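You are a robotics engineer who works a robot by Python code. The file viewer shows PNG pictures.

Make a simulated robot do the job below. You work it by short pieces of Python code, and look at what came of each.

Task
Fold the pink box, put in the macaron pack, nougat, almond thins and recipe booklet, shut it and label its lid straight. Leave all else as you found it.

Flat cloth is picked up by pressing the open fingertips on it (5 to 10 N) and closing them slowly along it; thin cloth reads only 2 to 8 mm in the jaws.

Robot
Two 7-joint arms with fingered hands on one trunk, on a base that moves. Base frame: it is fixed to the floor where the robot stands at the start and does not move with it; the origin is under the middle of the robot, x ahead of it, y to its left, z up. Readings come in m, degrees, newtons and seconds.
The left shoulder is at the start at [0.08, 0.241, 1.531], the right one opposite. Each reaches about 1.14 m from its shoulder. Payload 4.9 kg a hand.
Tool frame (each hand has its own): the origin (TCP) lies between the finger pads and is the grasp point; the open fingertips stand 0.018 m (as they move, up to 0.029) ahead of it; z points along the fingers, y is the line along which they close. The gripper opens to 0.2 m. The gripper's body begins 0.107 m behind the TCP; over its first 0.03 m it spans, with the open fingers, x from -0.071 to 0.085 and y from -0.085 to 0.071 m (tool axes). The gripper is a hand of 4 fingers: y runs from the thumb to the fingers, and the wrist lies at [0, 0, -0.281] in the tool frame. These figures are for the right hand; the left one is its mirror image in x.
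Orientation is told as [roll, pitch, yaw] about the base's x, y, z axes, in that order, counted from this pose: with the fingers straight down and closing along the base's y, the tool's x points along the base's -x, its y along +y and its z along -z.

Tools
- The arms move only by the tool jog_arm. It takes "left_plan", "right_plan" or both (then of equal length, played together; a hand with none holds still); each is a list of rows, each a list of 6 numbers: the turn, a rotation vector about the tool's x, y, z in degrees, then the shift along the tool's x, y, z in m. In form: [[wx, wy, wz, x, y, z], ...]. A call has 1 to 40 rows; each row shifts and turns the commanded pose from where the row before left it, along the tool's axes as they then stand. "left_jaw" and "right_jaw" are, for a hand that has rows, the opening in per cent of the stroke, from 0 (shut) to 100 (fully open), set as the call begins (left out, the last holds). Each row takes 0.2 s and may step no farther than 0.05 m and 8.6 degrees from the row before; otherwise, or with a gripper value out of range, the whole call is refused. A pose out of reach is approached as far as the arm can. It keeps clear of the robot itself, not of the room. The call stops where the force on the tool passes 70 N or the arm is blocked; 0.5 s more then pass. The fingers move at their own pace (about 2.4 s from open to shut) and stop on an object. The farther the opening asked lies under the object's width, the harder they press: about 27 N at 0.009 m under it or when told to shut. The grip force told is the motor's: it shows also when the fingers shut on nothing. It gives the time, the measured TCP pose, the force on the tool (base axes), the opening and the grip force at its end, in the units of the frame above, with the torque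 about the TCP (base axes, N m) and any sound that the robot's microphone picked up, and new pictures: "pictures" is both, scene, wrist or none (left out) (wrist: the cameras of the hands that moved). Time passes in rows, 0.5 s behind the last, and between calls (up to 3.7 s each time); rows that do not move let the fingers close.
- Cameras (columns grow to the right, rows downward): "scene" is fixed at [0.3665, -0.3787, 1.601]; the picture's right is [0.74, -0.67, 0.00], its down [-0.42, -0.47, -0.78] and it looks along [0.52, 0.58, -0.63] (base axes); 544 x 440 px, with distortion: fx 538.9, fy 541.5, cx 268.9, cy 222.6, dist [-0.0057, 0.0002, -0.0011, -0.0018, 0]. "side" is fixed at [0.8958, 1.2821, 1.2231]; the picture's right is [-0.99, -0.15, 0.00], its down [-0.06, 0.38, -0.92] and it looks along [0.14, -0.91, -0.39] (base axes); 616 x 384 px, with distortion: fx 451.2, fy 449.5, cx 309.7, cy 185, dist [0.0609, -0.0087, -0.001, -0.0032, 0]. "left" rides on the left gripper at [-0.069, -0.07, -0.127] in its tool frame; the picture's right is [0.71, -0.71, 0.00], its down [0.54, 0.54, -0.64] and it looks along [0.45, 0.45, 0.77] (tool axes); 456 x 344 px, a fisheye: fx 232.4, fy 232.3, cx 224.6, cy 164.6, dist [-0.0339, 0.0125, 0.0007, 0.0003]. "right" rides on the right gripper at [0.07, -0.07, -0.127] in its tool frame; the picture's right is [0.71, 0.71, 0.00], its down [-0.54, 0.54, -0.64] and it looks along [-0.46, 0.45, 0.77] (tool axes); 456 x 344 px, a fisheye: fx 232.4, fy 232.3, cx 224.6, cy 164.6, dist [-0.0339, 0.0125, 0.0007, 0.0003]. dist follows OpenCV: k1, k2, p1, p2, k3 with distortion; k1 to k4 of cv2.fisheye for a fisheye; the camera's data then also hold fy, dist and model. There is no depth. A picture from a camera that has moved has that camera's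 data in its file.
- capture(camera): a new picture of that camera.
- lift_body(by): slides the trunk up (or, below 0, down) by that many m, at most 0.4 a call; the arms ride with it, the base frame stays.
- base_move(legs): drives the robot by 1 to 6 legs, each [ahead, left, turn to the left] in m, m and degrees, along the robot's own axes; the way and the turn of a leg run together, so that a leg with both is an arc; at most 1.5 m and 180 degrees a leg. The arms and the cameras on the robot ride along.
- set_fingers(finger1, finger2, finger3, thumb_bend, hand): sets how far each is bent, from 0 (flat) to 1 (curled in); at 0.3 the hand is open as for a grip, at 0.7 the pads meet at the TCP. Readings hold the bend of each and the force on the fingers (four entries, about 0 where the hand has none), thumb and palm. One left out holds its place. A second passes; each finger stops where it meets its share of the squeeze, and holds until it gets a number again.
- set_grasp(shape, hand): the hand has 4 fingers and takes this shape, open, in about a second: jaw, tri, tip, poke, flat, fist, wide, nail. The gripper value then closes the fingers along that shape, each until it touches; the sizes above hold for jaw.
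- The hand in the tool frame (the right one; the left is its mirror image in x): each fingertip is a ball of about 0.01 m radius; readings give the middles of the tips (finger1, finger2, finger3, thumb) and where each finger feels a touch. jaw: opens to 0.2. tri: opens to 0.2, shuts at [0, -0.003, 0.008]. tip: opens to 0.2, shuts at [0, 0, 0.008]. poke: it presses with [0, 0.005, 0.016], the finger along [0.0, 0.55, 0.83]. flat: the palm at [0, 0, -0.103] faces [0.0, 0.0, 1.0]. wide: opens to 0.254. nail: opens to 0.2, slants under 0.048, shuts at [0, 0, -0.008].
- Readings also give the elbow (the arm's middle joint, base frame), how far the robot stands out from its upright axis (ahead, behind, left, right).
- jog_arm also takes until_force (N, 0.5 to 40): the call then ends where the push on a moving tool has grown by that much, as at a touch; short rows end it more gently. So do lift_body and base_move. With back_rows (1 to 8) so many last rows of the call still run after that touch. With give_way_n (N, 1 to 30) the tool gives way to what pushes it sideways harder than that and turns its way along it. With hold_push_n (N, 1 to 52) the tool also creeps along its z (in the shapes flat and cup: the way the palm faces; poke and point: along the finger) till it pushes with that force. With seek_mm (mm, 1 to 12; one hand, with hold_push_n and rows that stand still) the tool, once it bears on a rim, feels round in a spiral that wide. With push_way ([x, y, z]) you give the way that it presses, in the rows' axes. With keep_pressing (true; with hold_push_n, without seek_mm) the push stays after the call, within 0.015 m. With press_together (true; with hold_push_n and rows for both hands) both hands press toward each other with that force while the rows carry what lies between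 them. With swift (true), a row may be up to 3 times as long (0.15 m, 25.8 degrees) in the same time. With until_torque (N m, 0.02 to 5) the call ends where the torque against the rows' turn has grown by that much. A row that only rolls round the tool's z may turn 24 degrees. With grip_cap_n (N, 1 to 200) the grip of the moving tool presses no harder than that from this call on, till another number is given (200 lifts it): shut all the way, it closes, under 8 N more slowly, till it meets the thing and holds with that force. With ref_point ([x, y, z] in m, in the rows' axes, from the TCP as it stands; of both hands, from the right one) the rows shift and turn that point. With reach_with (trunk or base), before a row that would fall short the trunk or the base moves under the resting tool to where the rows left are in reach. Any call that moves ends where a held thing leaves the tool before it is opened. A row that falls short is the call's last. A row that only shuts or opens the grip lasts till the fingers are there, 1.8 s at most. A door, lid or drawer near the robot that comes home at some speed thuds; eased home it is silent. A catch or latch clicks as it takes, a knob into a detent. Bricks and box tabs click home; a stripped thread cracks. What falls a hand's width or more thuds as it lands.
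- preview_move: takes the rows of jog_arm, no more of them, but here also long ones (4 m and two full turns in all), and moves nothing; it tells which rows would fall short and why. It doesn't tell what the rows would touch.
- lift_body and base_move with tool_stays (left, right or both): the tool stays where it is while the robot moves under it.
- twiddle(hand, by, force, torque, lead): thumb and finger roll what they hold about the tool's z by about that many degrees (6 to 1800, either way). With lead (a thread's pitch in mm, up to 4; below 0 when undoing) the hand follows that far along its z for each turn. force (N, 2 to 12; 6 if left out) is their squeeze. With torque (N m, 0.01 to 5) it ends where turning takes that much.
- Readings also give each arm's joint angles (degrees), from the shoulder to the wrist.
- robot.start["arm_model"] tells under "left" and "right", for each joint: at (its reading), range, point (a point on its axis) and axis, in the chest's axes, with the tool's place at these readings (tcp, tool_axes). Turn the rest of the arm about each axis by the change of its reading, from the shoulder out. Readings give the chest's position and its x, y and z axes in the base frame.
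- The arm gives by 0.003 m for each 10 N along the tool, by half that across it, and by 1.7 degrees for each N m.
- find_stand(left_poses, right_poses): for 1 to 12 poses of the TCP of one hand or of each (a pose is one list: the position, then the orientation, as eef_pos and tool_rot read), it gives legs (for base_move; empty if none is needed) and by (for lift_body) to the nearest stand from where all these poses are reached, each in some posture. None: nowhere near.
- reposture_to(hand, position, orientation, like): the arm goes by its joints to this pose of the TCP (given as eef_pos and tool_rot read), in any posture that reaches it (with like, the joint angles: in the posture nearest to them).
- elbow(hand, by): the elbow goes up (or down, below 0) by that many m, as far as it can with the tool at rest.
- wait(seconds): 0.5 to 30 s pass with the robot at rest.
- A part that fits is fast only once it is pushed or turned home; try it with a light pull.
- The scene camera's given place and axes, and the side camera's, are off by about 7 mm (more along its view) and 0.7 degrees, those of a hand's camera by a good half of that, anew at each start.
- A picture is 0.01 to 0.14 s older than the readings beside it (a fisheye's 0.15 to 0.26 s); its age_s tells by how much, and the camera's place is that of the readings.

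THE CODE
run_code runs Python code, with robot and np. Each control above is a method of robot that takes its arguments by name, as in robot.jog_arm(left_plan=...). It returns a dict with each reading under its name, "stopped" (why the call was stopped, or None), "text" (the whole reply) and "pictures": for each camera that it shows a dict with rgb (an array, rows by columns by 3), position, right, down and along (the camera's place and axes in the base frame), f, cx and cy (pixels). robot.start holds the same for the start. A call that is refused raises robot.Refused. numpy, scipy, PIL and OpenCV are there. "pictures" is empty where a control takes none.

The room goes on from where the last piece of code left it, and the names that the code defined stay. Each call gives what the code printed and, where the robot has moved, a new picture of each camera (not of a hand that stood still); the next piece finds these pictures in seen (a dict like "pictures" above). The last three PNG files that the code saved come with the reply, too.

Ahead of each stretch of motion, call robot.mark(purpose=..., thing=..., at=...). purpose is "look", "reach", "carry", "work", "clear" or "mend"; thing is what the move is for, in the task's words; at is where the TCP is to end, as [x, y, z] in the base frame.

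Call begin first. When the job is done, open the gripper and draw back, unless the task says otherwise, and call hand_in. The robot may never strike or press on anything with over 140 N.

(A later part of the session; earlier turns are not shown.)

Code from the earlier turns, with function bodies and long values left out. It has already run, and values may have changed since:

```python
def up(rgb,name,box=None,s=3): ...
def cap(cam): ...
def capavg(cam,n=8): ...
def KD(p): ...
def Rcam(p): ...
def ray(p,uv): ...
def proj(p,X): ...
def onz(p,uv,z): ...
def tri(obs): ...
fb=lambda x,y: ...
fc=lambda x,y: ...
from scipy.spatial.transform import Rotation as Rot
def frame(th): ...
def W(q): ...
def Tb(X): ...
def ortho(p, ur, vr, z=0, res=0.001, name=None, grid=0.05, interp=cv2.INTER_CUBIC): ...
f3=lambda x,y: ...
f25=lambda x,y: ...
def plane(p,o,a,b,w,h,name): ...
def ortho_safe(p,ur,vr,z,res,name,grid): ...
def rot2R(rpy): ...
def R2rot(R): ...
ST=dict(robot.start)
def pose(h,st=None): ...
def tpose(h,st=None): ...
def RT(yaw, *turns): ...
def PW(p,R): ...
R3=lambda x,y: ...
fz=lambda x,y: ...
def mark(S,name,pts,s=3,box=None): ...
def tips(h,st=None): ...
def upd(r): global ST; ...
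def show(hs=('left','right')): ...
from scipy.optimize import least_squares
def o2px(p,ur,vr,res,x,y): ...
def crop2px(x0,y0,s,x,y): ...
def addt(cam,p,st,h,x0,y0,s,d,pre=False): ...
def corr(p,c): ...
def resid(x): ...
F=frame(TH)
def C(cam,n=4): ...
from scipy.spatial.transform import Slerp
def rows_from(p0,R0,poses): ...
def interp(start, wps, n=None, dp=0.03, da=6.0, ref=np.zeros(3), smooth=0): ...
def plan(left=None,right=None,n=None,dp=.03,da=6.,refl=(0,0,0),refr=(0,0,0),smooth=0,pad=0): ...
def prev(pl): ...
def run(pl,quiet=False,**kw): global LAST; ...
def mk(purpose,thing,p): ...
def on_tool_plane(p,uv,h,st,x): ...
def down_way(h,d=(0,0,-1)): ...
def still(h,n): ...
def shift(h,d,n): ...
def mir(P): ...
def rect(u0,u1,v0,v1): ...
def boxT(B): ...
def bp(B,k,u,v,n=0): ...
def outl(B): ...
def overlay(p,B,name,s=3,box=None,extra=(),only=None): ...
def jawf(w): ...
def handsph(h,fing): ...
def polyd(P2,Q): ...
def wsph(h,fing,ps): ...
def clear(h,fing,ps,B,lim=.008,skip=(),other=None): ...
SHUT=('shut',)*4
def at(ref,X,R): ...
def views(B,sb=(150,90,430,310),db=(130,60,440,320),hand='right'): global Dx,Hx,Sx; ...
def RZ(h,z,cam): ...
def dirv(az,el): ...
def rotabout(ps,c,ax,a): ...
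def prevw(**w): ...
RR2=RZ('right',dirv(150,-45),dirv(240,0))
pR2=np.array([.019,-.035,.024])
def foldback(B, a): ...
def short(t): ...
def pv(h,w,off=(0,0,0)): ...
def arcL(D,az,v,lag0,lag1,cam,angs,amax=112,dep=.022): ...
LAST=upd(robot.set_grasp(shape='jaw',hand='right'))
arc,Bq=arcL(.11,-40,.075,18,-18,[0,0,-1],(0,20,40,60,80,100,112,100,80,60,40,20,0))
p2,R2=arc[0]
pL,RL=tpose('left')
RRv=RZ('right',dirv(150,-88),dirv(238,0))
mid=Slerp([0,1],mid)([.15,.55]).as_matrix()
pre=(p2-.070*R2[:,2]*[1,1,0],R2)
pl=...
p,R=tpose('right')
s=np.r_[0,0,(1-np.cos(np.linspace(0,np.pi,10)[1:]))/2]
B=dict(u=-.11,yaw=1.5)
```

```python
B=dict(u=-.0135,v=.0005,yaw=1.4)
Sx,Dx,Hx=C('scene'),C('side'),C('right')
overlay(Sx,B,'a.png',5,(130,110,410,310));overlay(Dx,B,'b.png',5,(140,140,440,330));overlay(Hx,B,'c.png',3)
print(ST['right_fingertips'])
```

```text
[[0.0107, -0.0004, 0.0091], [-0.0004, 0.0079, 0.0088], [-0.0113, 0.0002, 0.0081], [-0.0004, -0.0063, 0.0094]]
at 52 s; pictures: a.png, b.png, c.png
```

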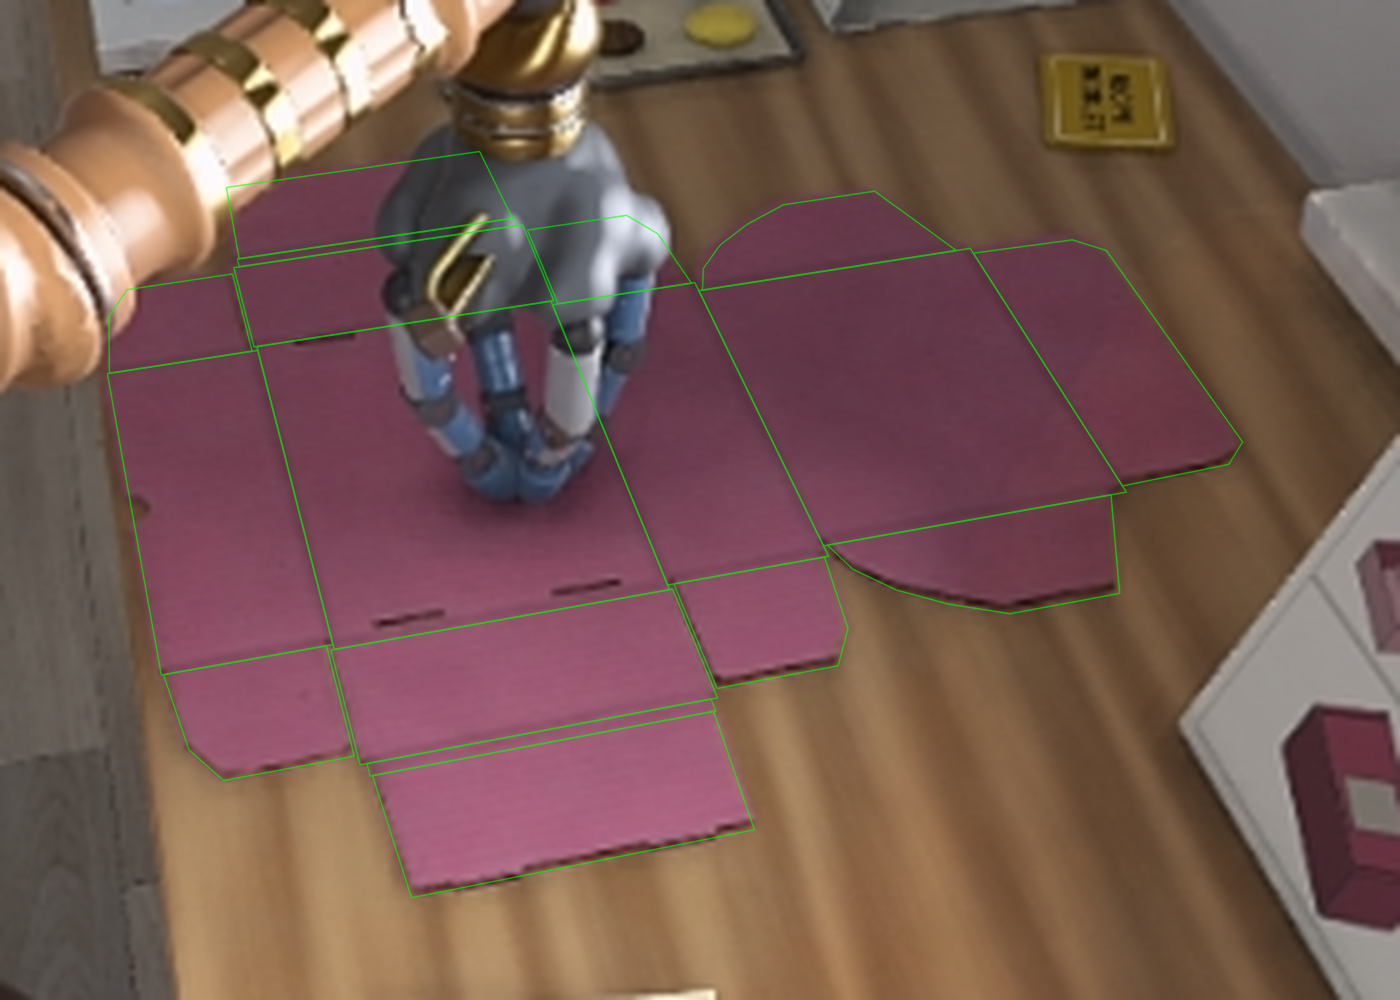

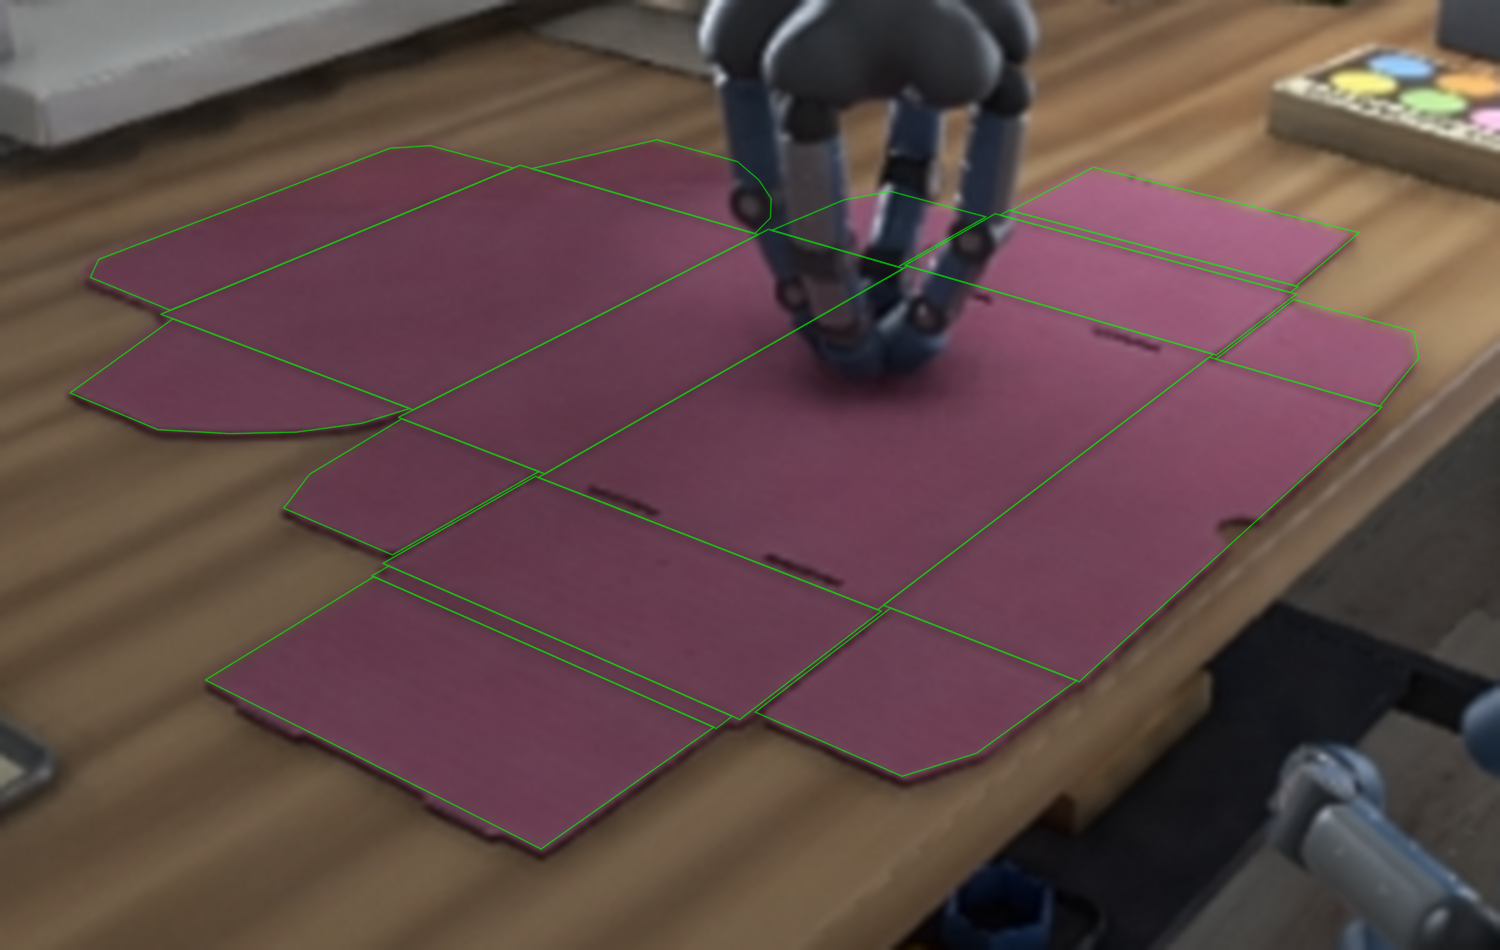

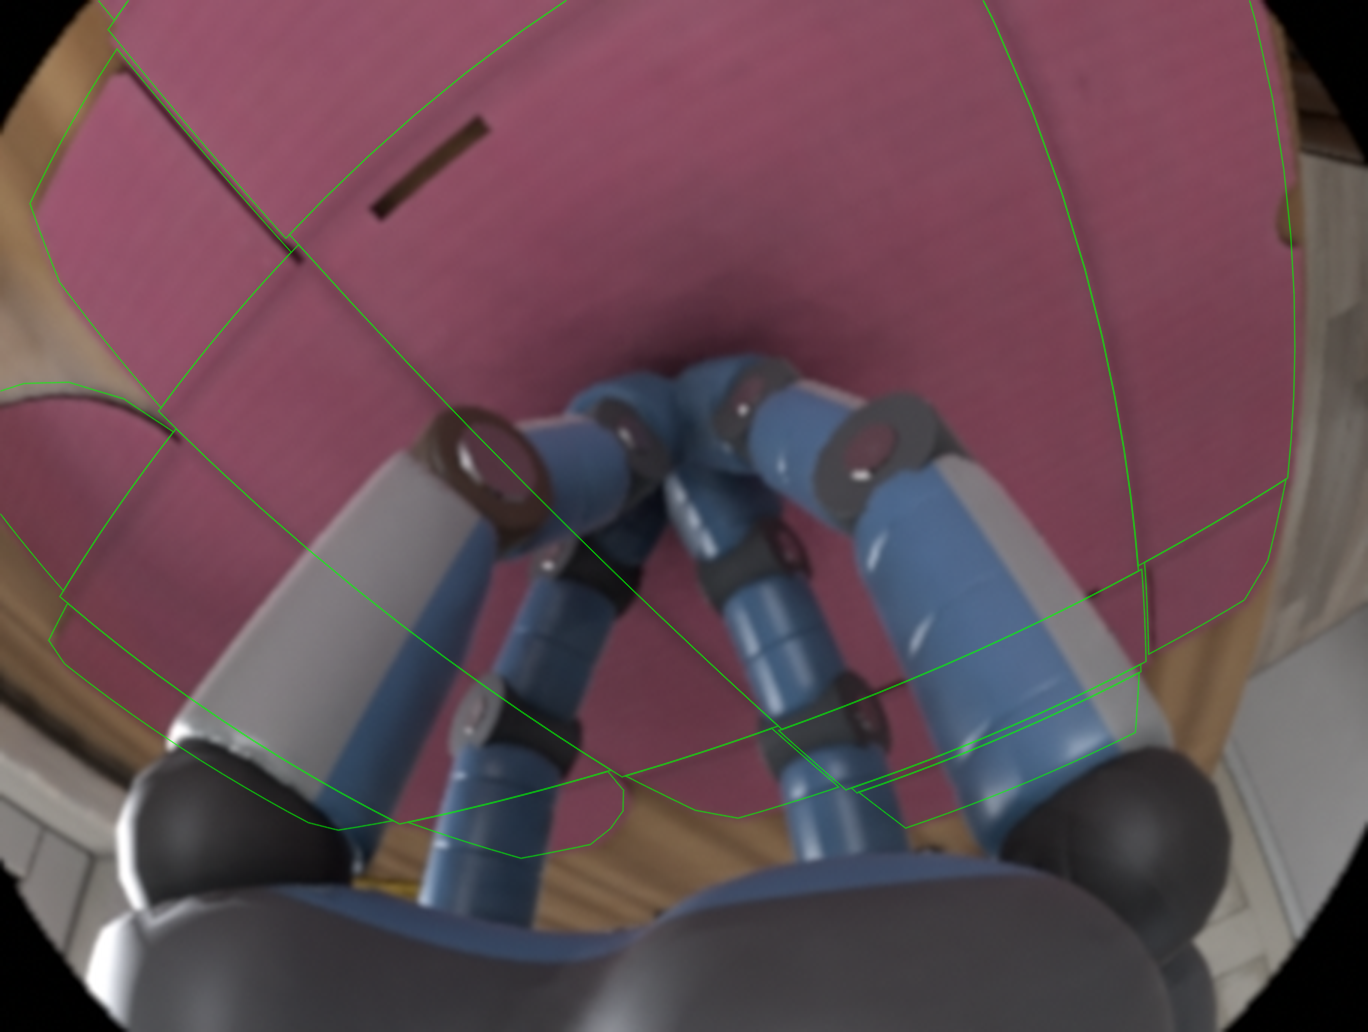

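```python
B=dict(u=-.014,v=.003,yaw=1.4)
p,R=tpose('right'); RRp=RZ('right',dirv(10,-82),dirv(232,0))
pl=plan(right=[(p+[.02,-.005,.03],R),(np.array([.29,-.115,.052]),RRp),(np.array([.316,-.123,.027]),RRp)],smooth=1,dp=.035)
t=short(prev(pl));print(t); assert 'every row' in t
mk('reach','pink box',[.316,-.123,.021])
run(pl)
run(shift('right',[0,0,-.010],4),until_force=2.5)
p,R=tpose('right'); s=np.r_[0,(1-np.cos(np.linspace(0,np.pi,11)[1:]))/2]
mk('carry','pink box',p+[-.108,.037,0])
run({'right':[(p+np.array([-.108,.037,0])*a,R) for a in s]},hold_push_n=3,push_way=down_way('right'))
B=dict(u=-.11,v=.036,yaw=0);views(B,sb=(90,100,390,320),db=(180,120,490,370),hand='left')
```

```text
every row is in reach
>> ["right joints allow a turn about the tool's z of: [260.0, -100.0]"]
t 54.5 stopped: None | sound: []
right p [ 0.3154 -0.1214  0.0227] z [ 0.125  0.025 -0.992] y [-0.12   0.993  0.01 ] F [0.4 1.4 2.3] w 0.0 ff [0.0, 0.0, 0.0, 0.1, 0.0, 0.0] q [8.5, 47.3, -54.3, 37.8, 36.7, -66.9, -73.6]
 err right [-0.6  1.6 -4.3] 0.8
>> ["right joints allow a turn about the tool's z of: [260.0, -100.0]", "stopped in row 2 (right hand): the force on the tool changed by as much as was asked; the commanded pose now lies on the row's line, as far along as the tool got"]
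t 55.3 stopped: stopped in row 2 (right hand): the force on the tool changed by as much as was asked; the commanded pose now lies on the row's line, as far along as the tool got | sound: []
right p [ 0.3154 -0.1228  0.0216] z [ 0.132  0.023 -0.991] y [-0.119  0.993  0.007] F [ 0.6 -0.3  0.5] w 0.0 ff [0.0, 0.0, 0.0, 0.0, 0.0, 0.0] q [8.8, 47.1, -54.4, 38.5, 36.3, -67.0, -73.3]
 err right [-0.  -1.4  8.9] 0.4
>> ["right joints allow a turn about the tool's z of: [250.0, -130.0]"]
t 58.0 stopped: None | sound: []
right p [ 0.2056 -0.0865  0.023 ] z [ 0.129  0.024 -0.991] y [-0.121  0.993  0.009] F [ 0.6 -0.5  3.1] w 0.0 ff [0.0, 0.0, 0.0, 0.0, 0.0, 0.1] q [21.7, 32.0, -60.3, 69.1, 24.4, -79.6, -63.8]
 err right [-1.7 -0.8  1.4] 0.3
at 58 s; pictures: scene, right, side, a.png, b.png, c.png
```

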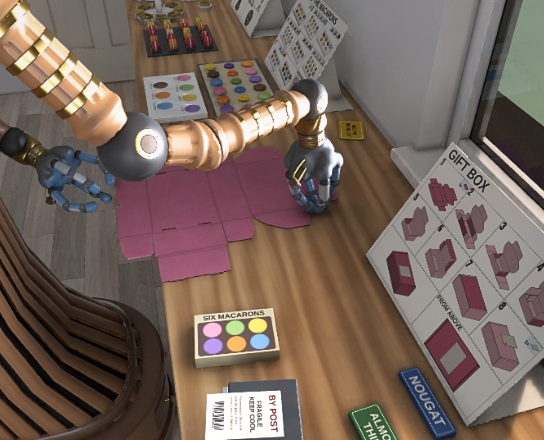

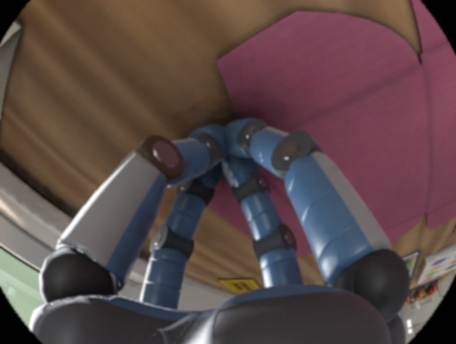

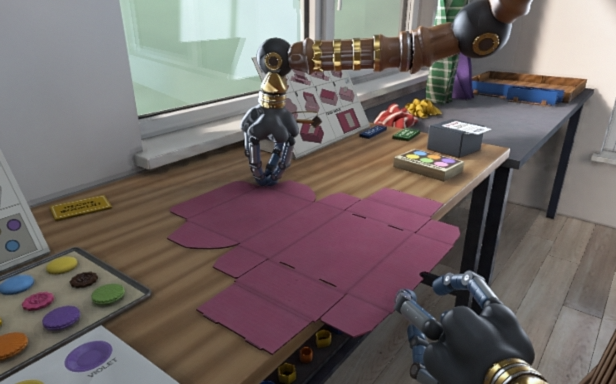

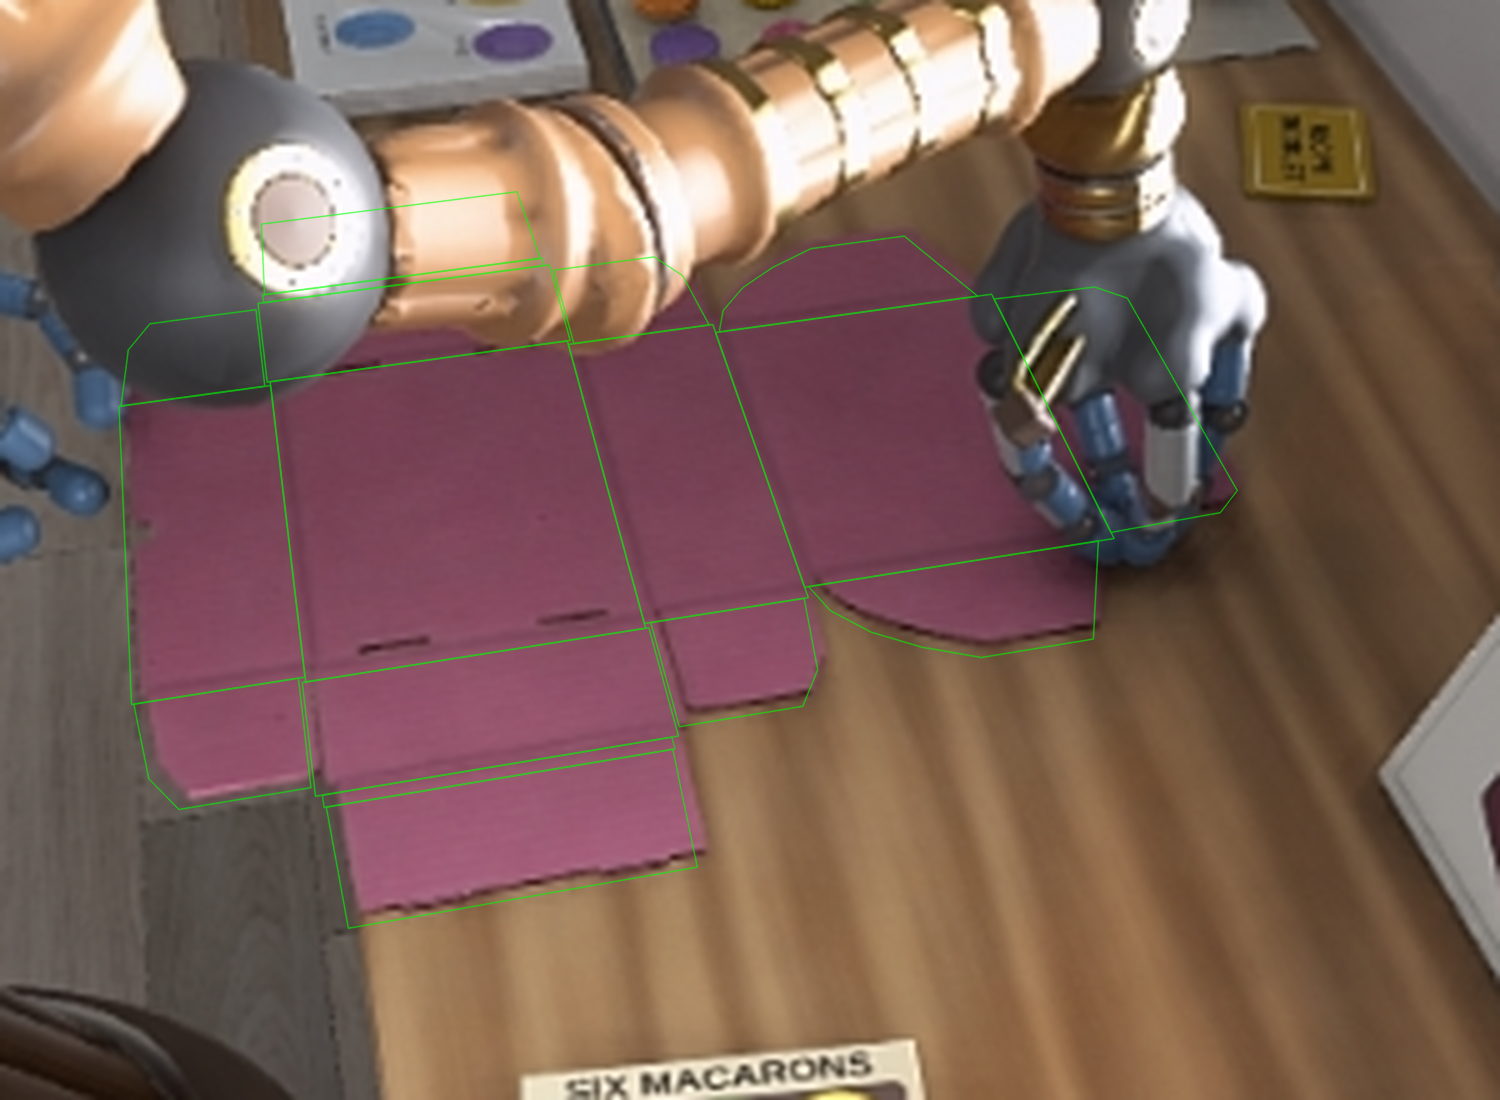

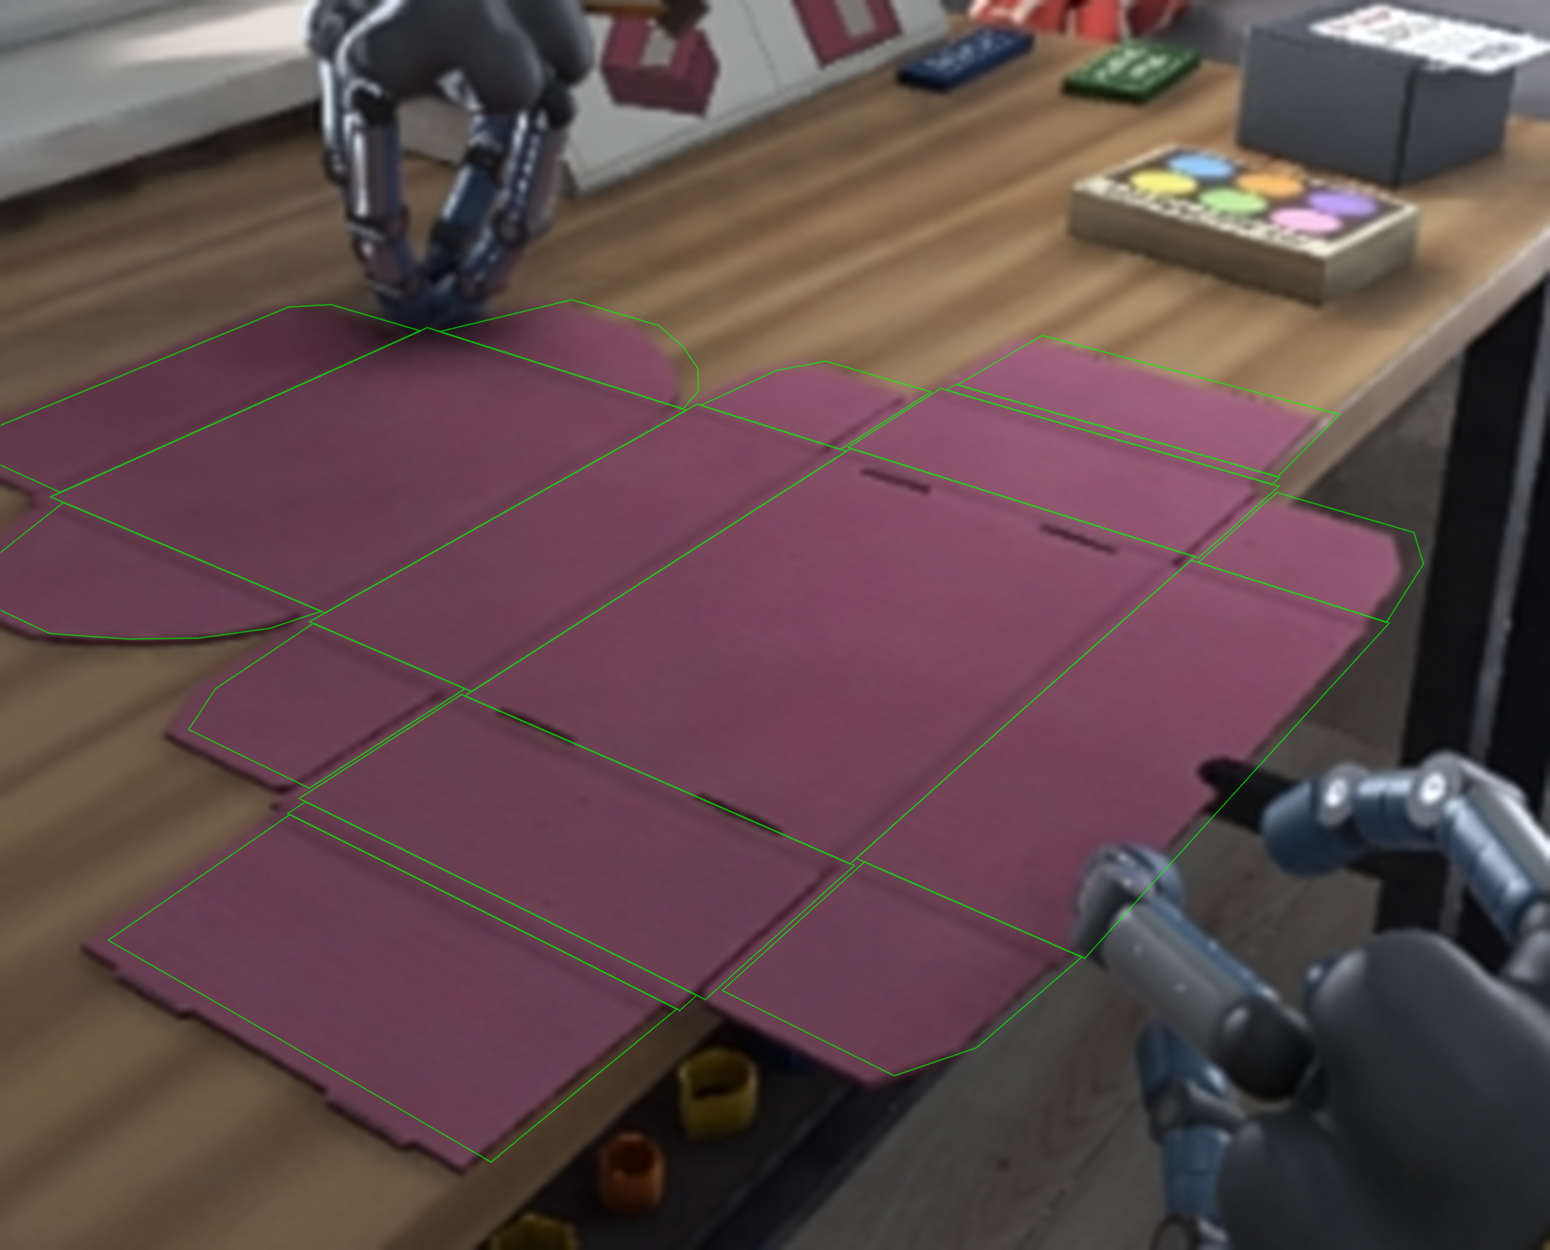

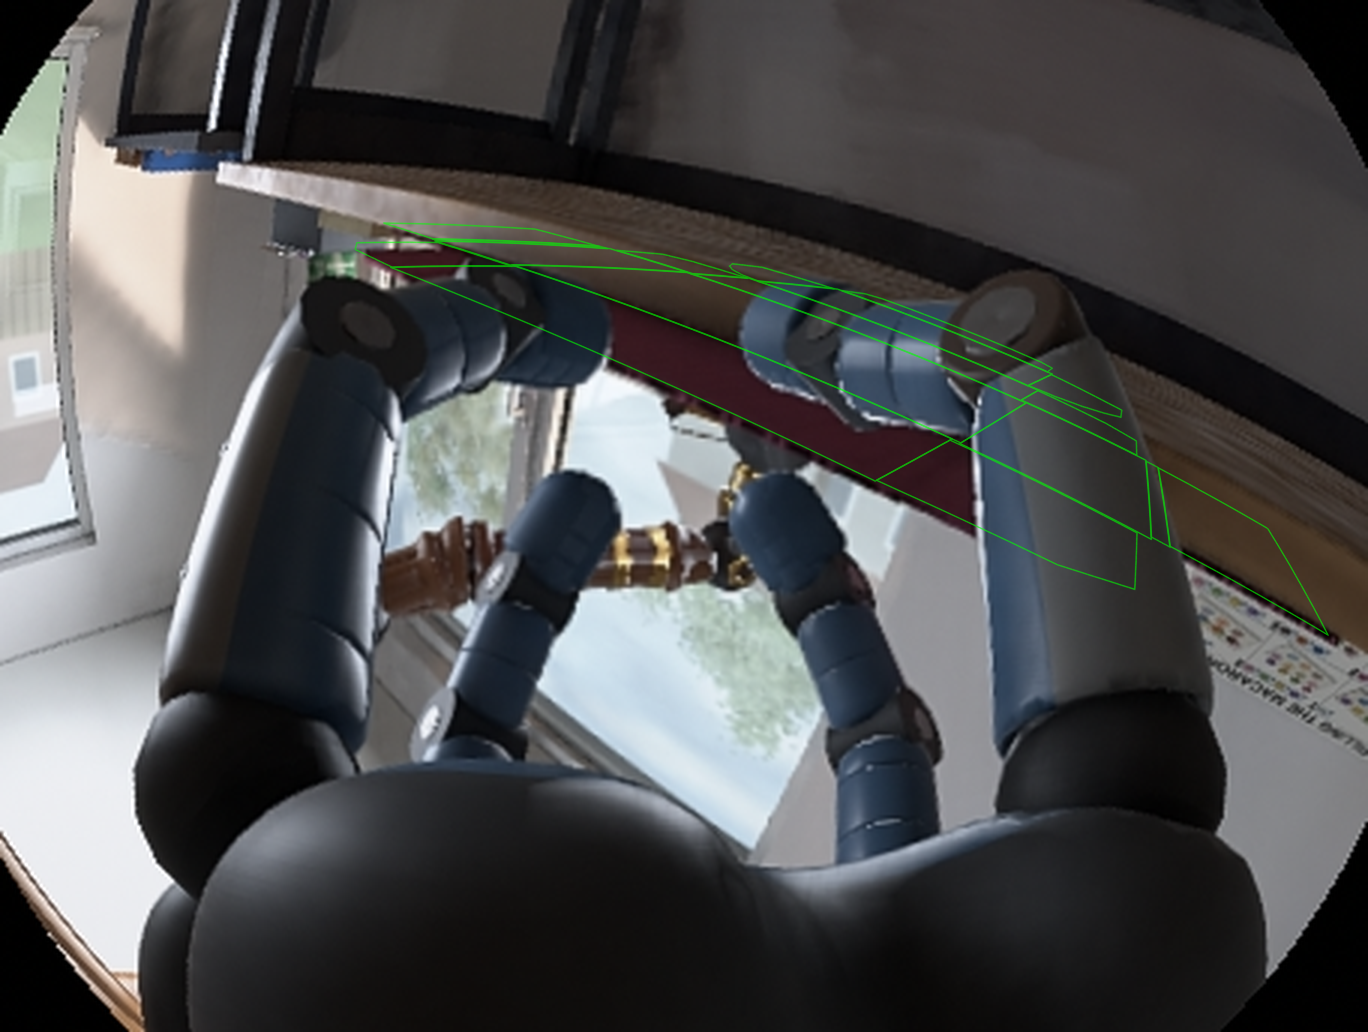

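```python
def fitB(B,free,obs,quiet=False):
    def r(x):
        Bq=dict(B,**{k:(a*.001 if k in('u','v','z') else a) for k,a in zip(free,x)})
        return np.concatenate([proj(p,W(bp(Bq,*pt)))-uv for p,uv,pt in obs]+[1e-3*(x-x0)])
    x0=np.array([B.get(k,0)*(1000 if k in('u','v','z') else 1) for k in free],float); s=least_squares(r,x0)
    out=dict(B,**{k:round(float(a*.001 if k in('u','v','z') else a),4 if k in('u','v','z') else 1) for k,a in zip(free,s.x)})
    if not quiet: print({k:out[k] for k in free},'px',np.hypot(*s.fun[:2*len(obs)].reshape(-1,2).T).round(1))
    return out
def ob(p,box,s,lst): return [(p,crop2px(box[0],box[1],s,*xy),pt) for xy,pt in lst]
sl=lambda a,b:('base',a*.0418,b*.1163,.001)
B=fitB(B,['u','v','yaw'],ob(Dx,(180,120),5,[((82,944),('iL',.073,.284,.001)),((462,1166),('iL',-.073,.284,.001)),((535,724),sl(1,1)),((738,812),sl(-1,1)),((896,481),sl(1,-1)),((1078,538),sl(-1,-1))])+
  ob(Sx,(90,100),5,[((394,645),sl(-1,-1)),((573,617),sl(1,-1)),((362,910),('iR',-.073,-.284,.001)),((706,848),('iR',.073,-.284,.001))]))
def cmdpose(h):
    p,R=tpose(h); f=F@np.array(ST[h+'_force']); t=F@np.array(ST[h+'_torque'])
    if np.linalg.norm(f)<2.5: return p,R
    z=R[:,2]; fa=(f@z)*z; return p-.0003*fa-.00015*(f-fa),R
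def run(pl,quiet=False,rel=False,**kw):
    global LAST
    rows={h+'_plan':rows_from(*(tpose(h) if rel else cmdpose(h)),ps) for h,ps in pl.items()}
    n=len(next(iter(rows.values()))); assert n<=40,n
    LAST=upd(robot.jog_arm(**rows,**kw))
    extra=[l for l in LAST['text'].split('\n') if not l.startswith(('left_','right_','t:','trunk travel','robot x','stands out','chest ','left joints allow','right joints allow'))]
    if extra: print('>>',extra)
    if not quiet:
        for h,ps in pl.items():
            p,R=tpose(h); print('t',ST['t'],h,'p',p,'err',((p-ps[-1][0])*1000).round(1),round(float(np.degrees(Rot.from_matrix(R.T@ps[-1][1]).magnitude())),1),'F',(F@np.array(ST[h+'_force'])).round(1),'w',ST[h+'_grip_width'],'ff',ST[h+'_finger forces'],'q',ST[h+'_joint angles'])
    return LAST
def press(h,N,n=4,d=(0,0,-1),**kw): return run(still(h,n),rel=True,hold_push_n=N,push_way=down_way(h,d),keep_pressing=True,**kw)
def arcL(Bq,az,v,lag0,lag1,cam,angs,amax=112,dep=.024):
    cr=bp(Bq,'base',.0785,0); ax=bp(Bq,'base',.0785,1)-cr
    p0=bp(Bq,'front',-.156+dep,v); R0_=RZ('left',dirv(az,0),cam); ref=np.array([0,0,.008]); out=[]
    for a in angs:
        X=rotabout((p0,R0_),cr,ax,a)[0]; R=rotabout((p0,R0_),cr,ax,a+lag0+(lag1-lag0)*a/amax)[1]; out.append(at(ref,X,R))
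    return out
arc=arcL(B,-40,.06,18,-18,[0,0,-1],(0,20,40,60,80,100,112,100,80,60,40,20,0))
RR2=RZ('right',dirv(155,-43),dirv(245,0)); pR2=bp(B,'back',.133,-.03)+[0,0,.023]
print(pv('left',arc),pv('right',[(pR2+[.05,-.03,.04],RR2),(pR2,RR2)]),pR2,arc[0][0])
for a in (100,106,112): print(a,clear('right',SHUT,(pR2,RR2),foldback(B,a),lim=.004))
for w in interp(tpose('left'),arc[:1],n=5): print(clear('left',(jawf(.05),)*4,w,B,lim=.006))
```

```text
{'u': -0.1051, 'v': 0.0432, 'yaw': 0.2} px [0.8 0.4 0.2 0.4 0.6 0.4 0.2 0.1 0.4 0.6]
(9, 'every row is in reach') (4, 'every row is in reach') [0.028  0.0137 0.024 ] [-0.2431  0.1079  0.0029]
100 ['f32-back(in) -1', 'th2-back(in) -1', 'f32-table 1', 'th2-table 1']
106 ['f32-back(in) -1', 'th2-back(in) -1', 'f32-table 1', 'th2-table 1']
112 ['f32-back(in) -1', 'th2-back(in) -1', 'f32-table 1', 'th2-table 1']
['f32-front(in) 4']
['f32-front(in) 4']
['f32-front(in) 5']
['f32-front(in) 6']
[]
at 58 s; pictures: scene, side
```

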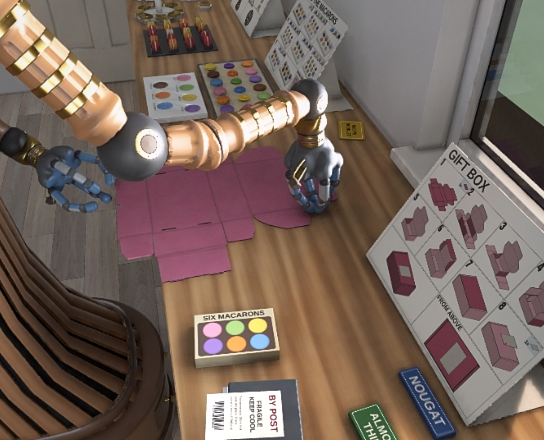

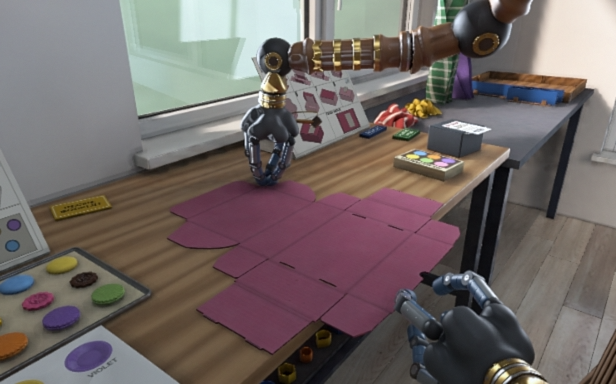

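```python
pR2=bp(B,'back',.129,-.03)+[0,0,.023]; p,R=tpose('right')
pl=plan(left=arc[:1],right=[(p+[0,-.004,.03],R),(pR2+[.05,-.02,.035],RZ('right',dirv(155,-55),dirv(243,0))),(pR2+[0,0,.005],RR2)],smooth=1,refl=[0,0,.008])
mk('reach','pink box',pR2)
run(pl)
press('right',18,n=8)
f=F@np.array(ST['right_force']);t=F@np.array(ST['right_torque']);print('contact offset',np.cross(f,t)/(f@f))
views(B,sb=(60,100,360,320),db=(230,150,540,384),hand='left')
```

```text
t 60.8 left p [-0.2437  0.108   0.0014] err [-0.5  0.1 -1.5] 0.2 F [0.2 0.2 0.6] w 0.0494 ff [0.0, 0.0, 0.0, 0.1, 0.0, 0.0] q [-13.4, -45.0, 5.2, 90.8, -50.7, 42.8, 4.4]
t 60.8 right p [0.0243 0.0133 0.029 ] err [ 0.3 -0.3 -0. ] 0.2 F [-0.2 -1.3  0.7] w 0.0 ff [0.0, 0.0, 0.0, 0.0, 0.1, 0.1] q [2.9, 38.3, -47.1, 39.0, 64.5, -101.1, -86.6]
t 62.6 right p [0.024 0.013 0.024] err [-0.3 -0.4 -5. ] 0.4 F [-4.3 -3.5 16.9] w 0.0 ff [0.0, 0.1, 0.0, 0.1, 0.1, 0.0] q [1.6, 39.3, -46.7, 35.9, 65.0, -100.2, -88.2]
contact offset [-0.0027  0.0056  0.0005]
at 63 s; pictures: scene, right, left, side, a.png, b.png, c.png
```

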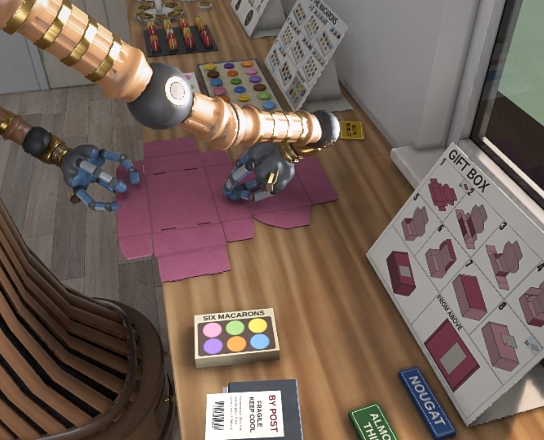

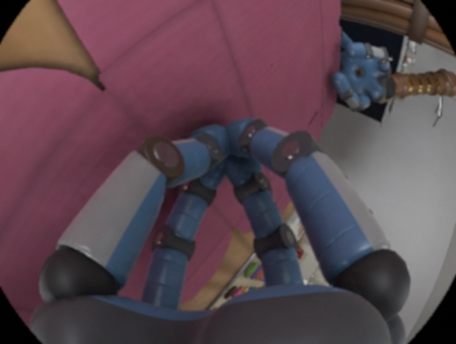

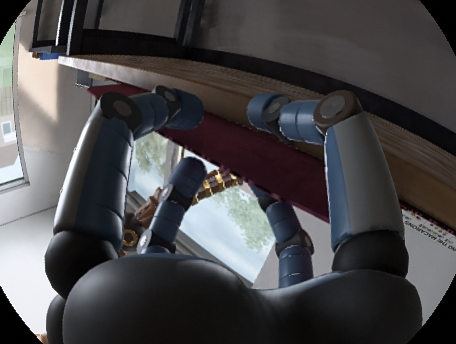

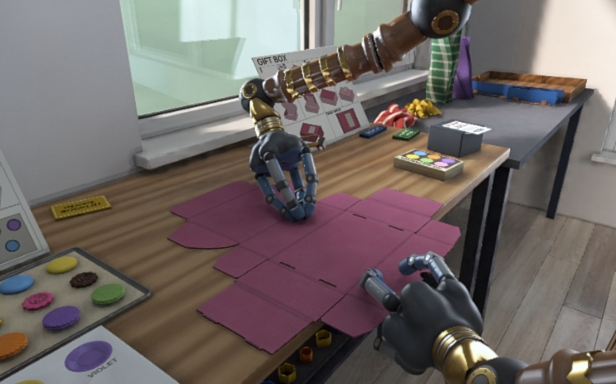

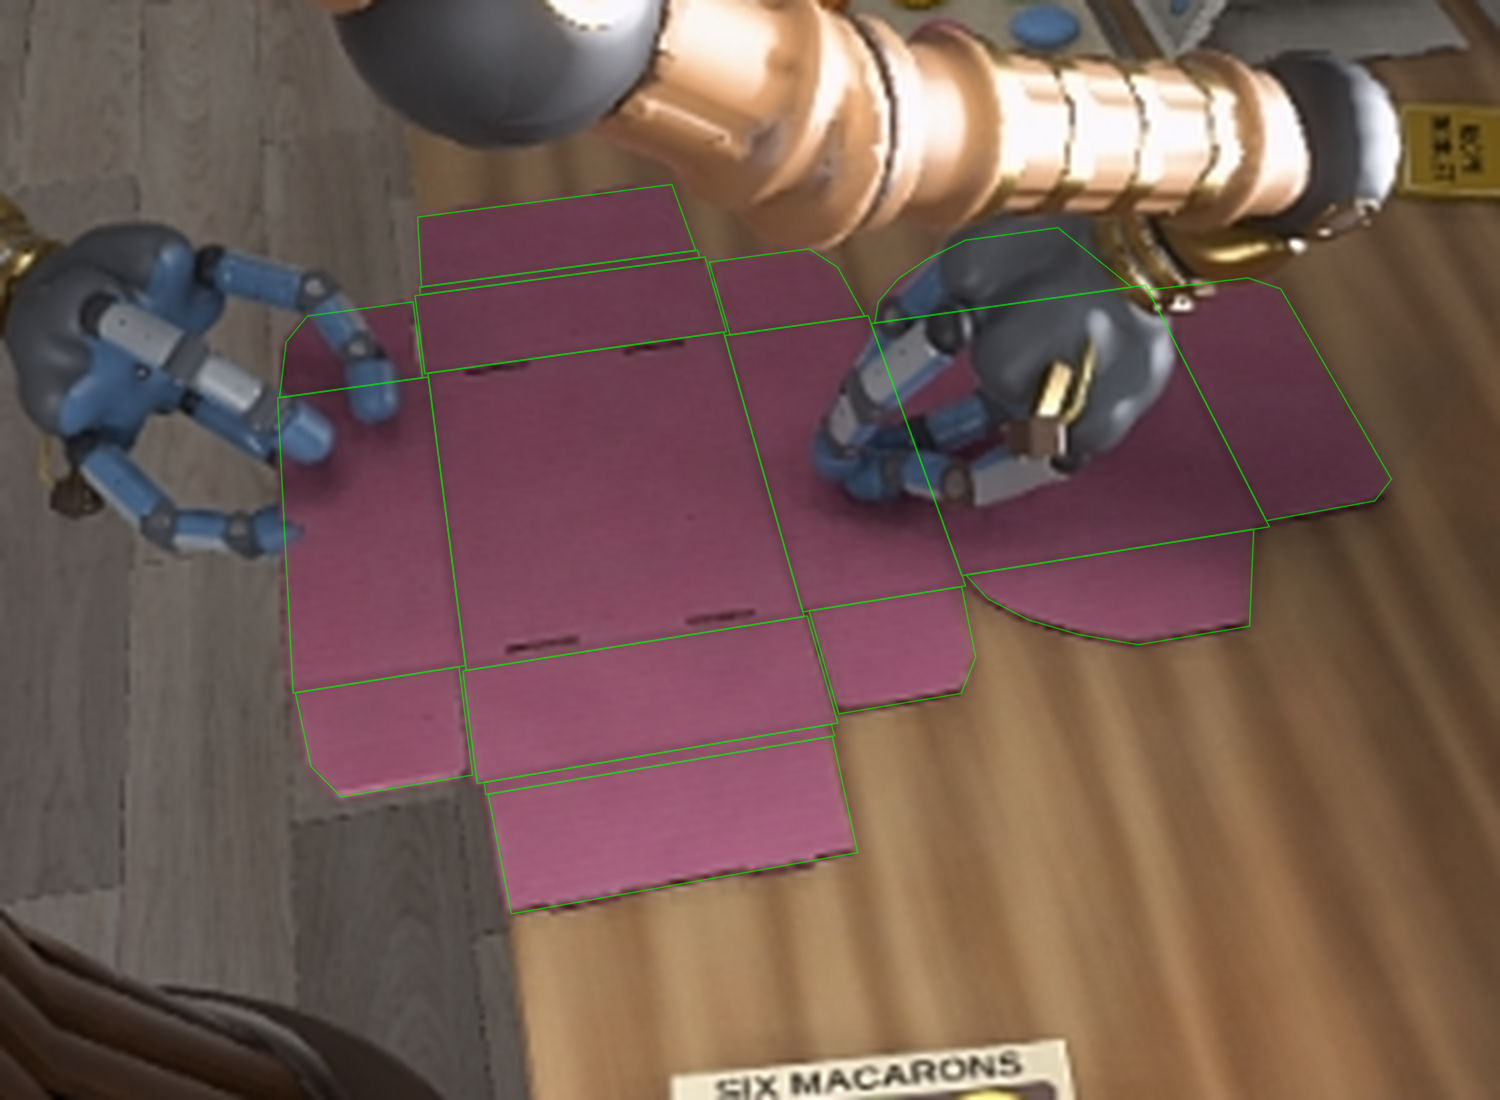

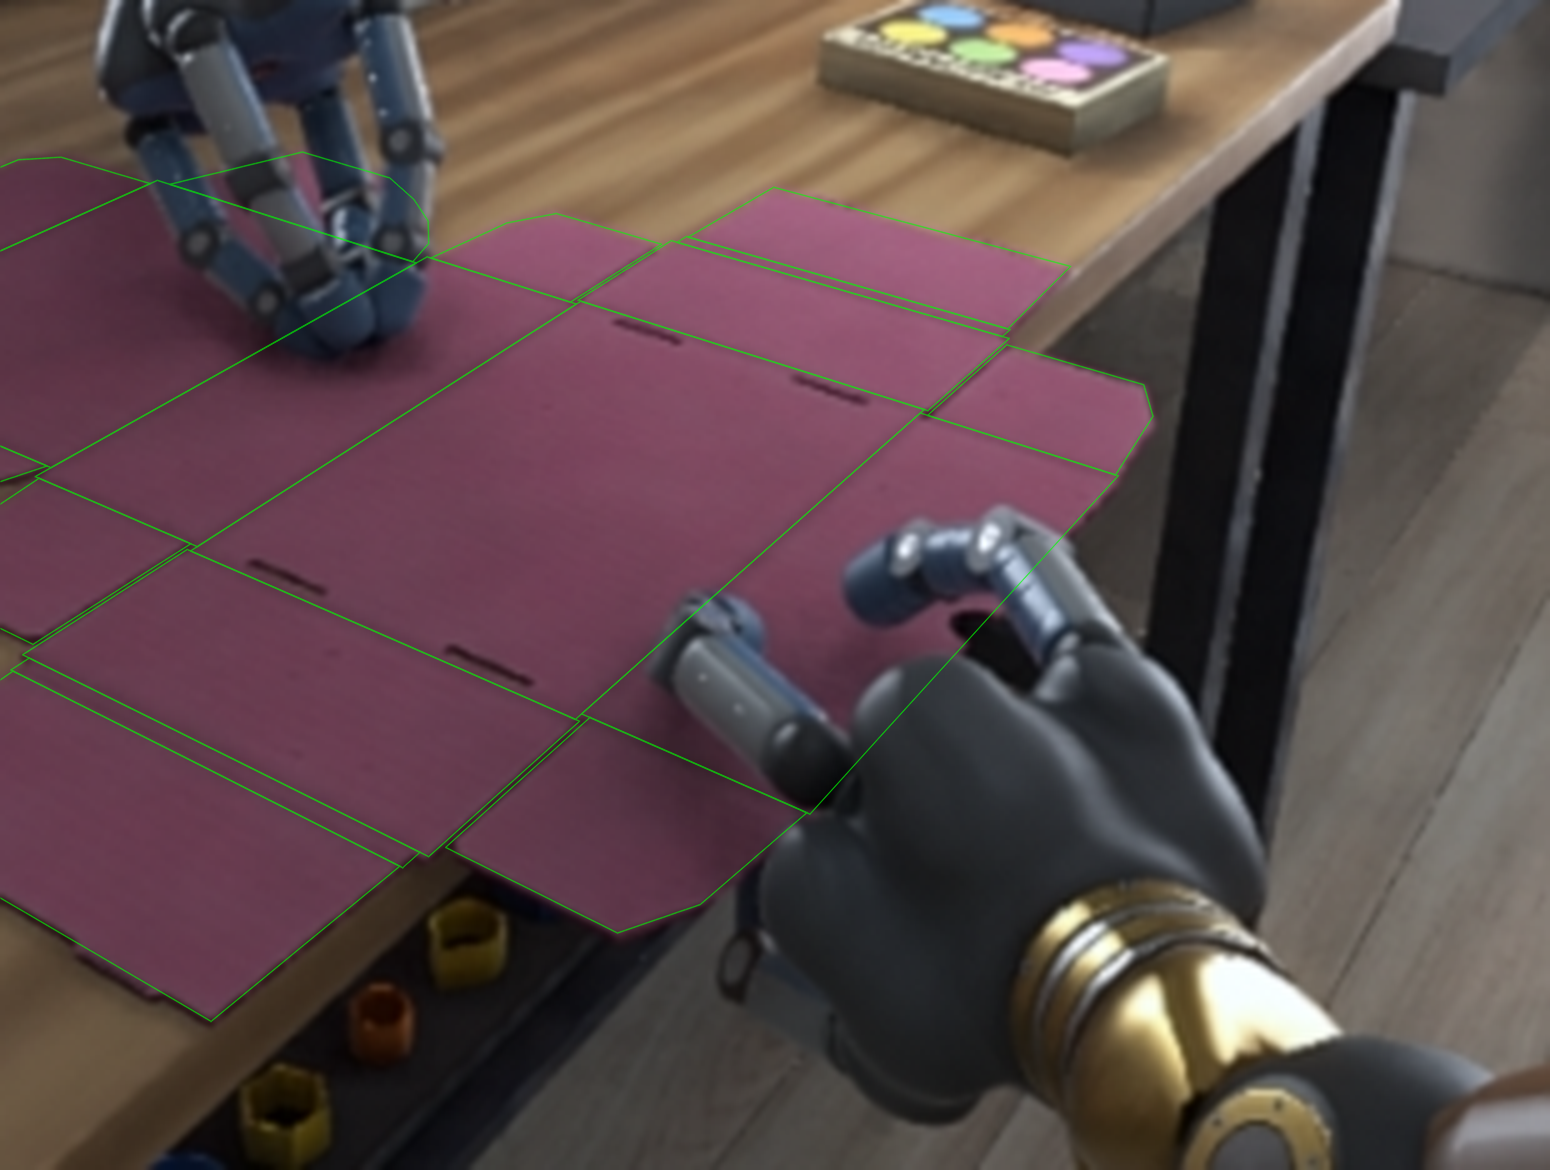

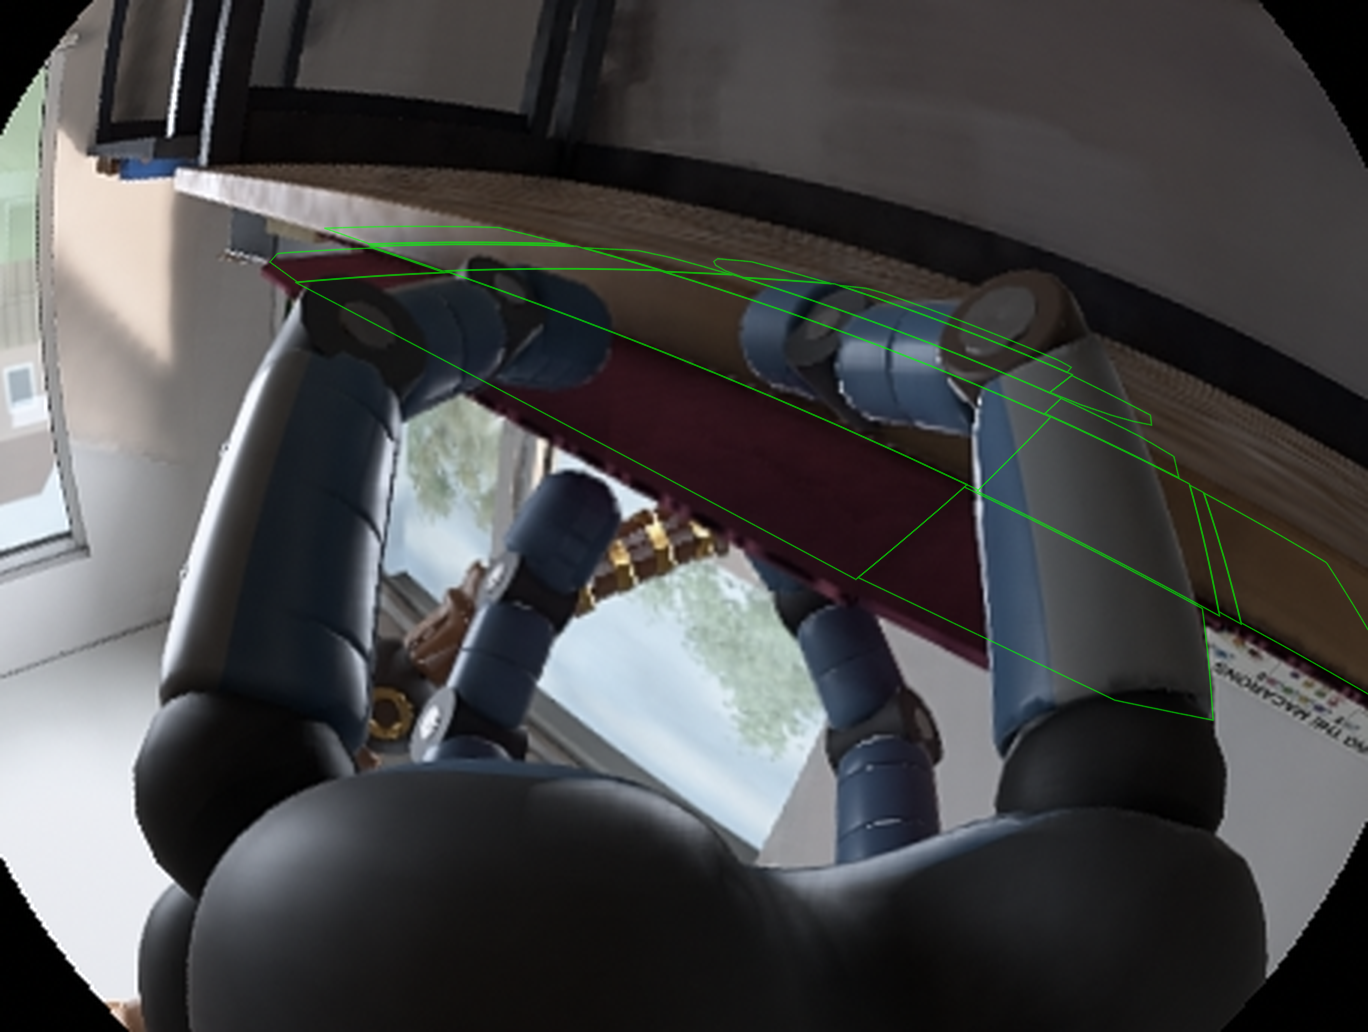

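```python
B0=dict(B)
arc=arcL(B0,-40,.06,18,-18,[0,0,-1],[0,0,2,5,9,14,20,26,32,38,44,50,56,62,67,70],dep=.03)
mk('work','pink box',arc[-1][0])
run({'left':arc},left_jaw=15)
print(F@np.array(ST['right_force']),F@np.array(ST['left_torque']))
views(foldback(B0,68),sb=(90,40,390,300),db=(150,60,490,360),hand='right')
```

```text
t 66.8 left p [-0.1004  0.1106  0.1993] err [-1.1  2.2  0.6] 0.2 F [-1.1  0.5 -1. ] w 0.0307 ff [0.5, 0.0, 0.0, 0.0, 0.9, 0.0] q [-94.3, -66.1, 40.7, 133.1, 36.1, -30.6, 12.1]
[-1.4154 -1.5769 16.2   ] [-0.0136  0.0039  0.03  ]
at 67 s; pictures: scene, left, side, a.png, b.png, c.png
```

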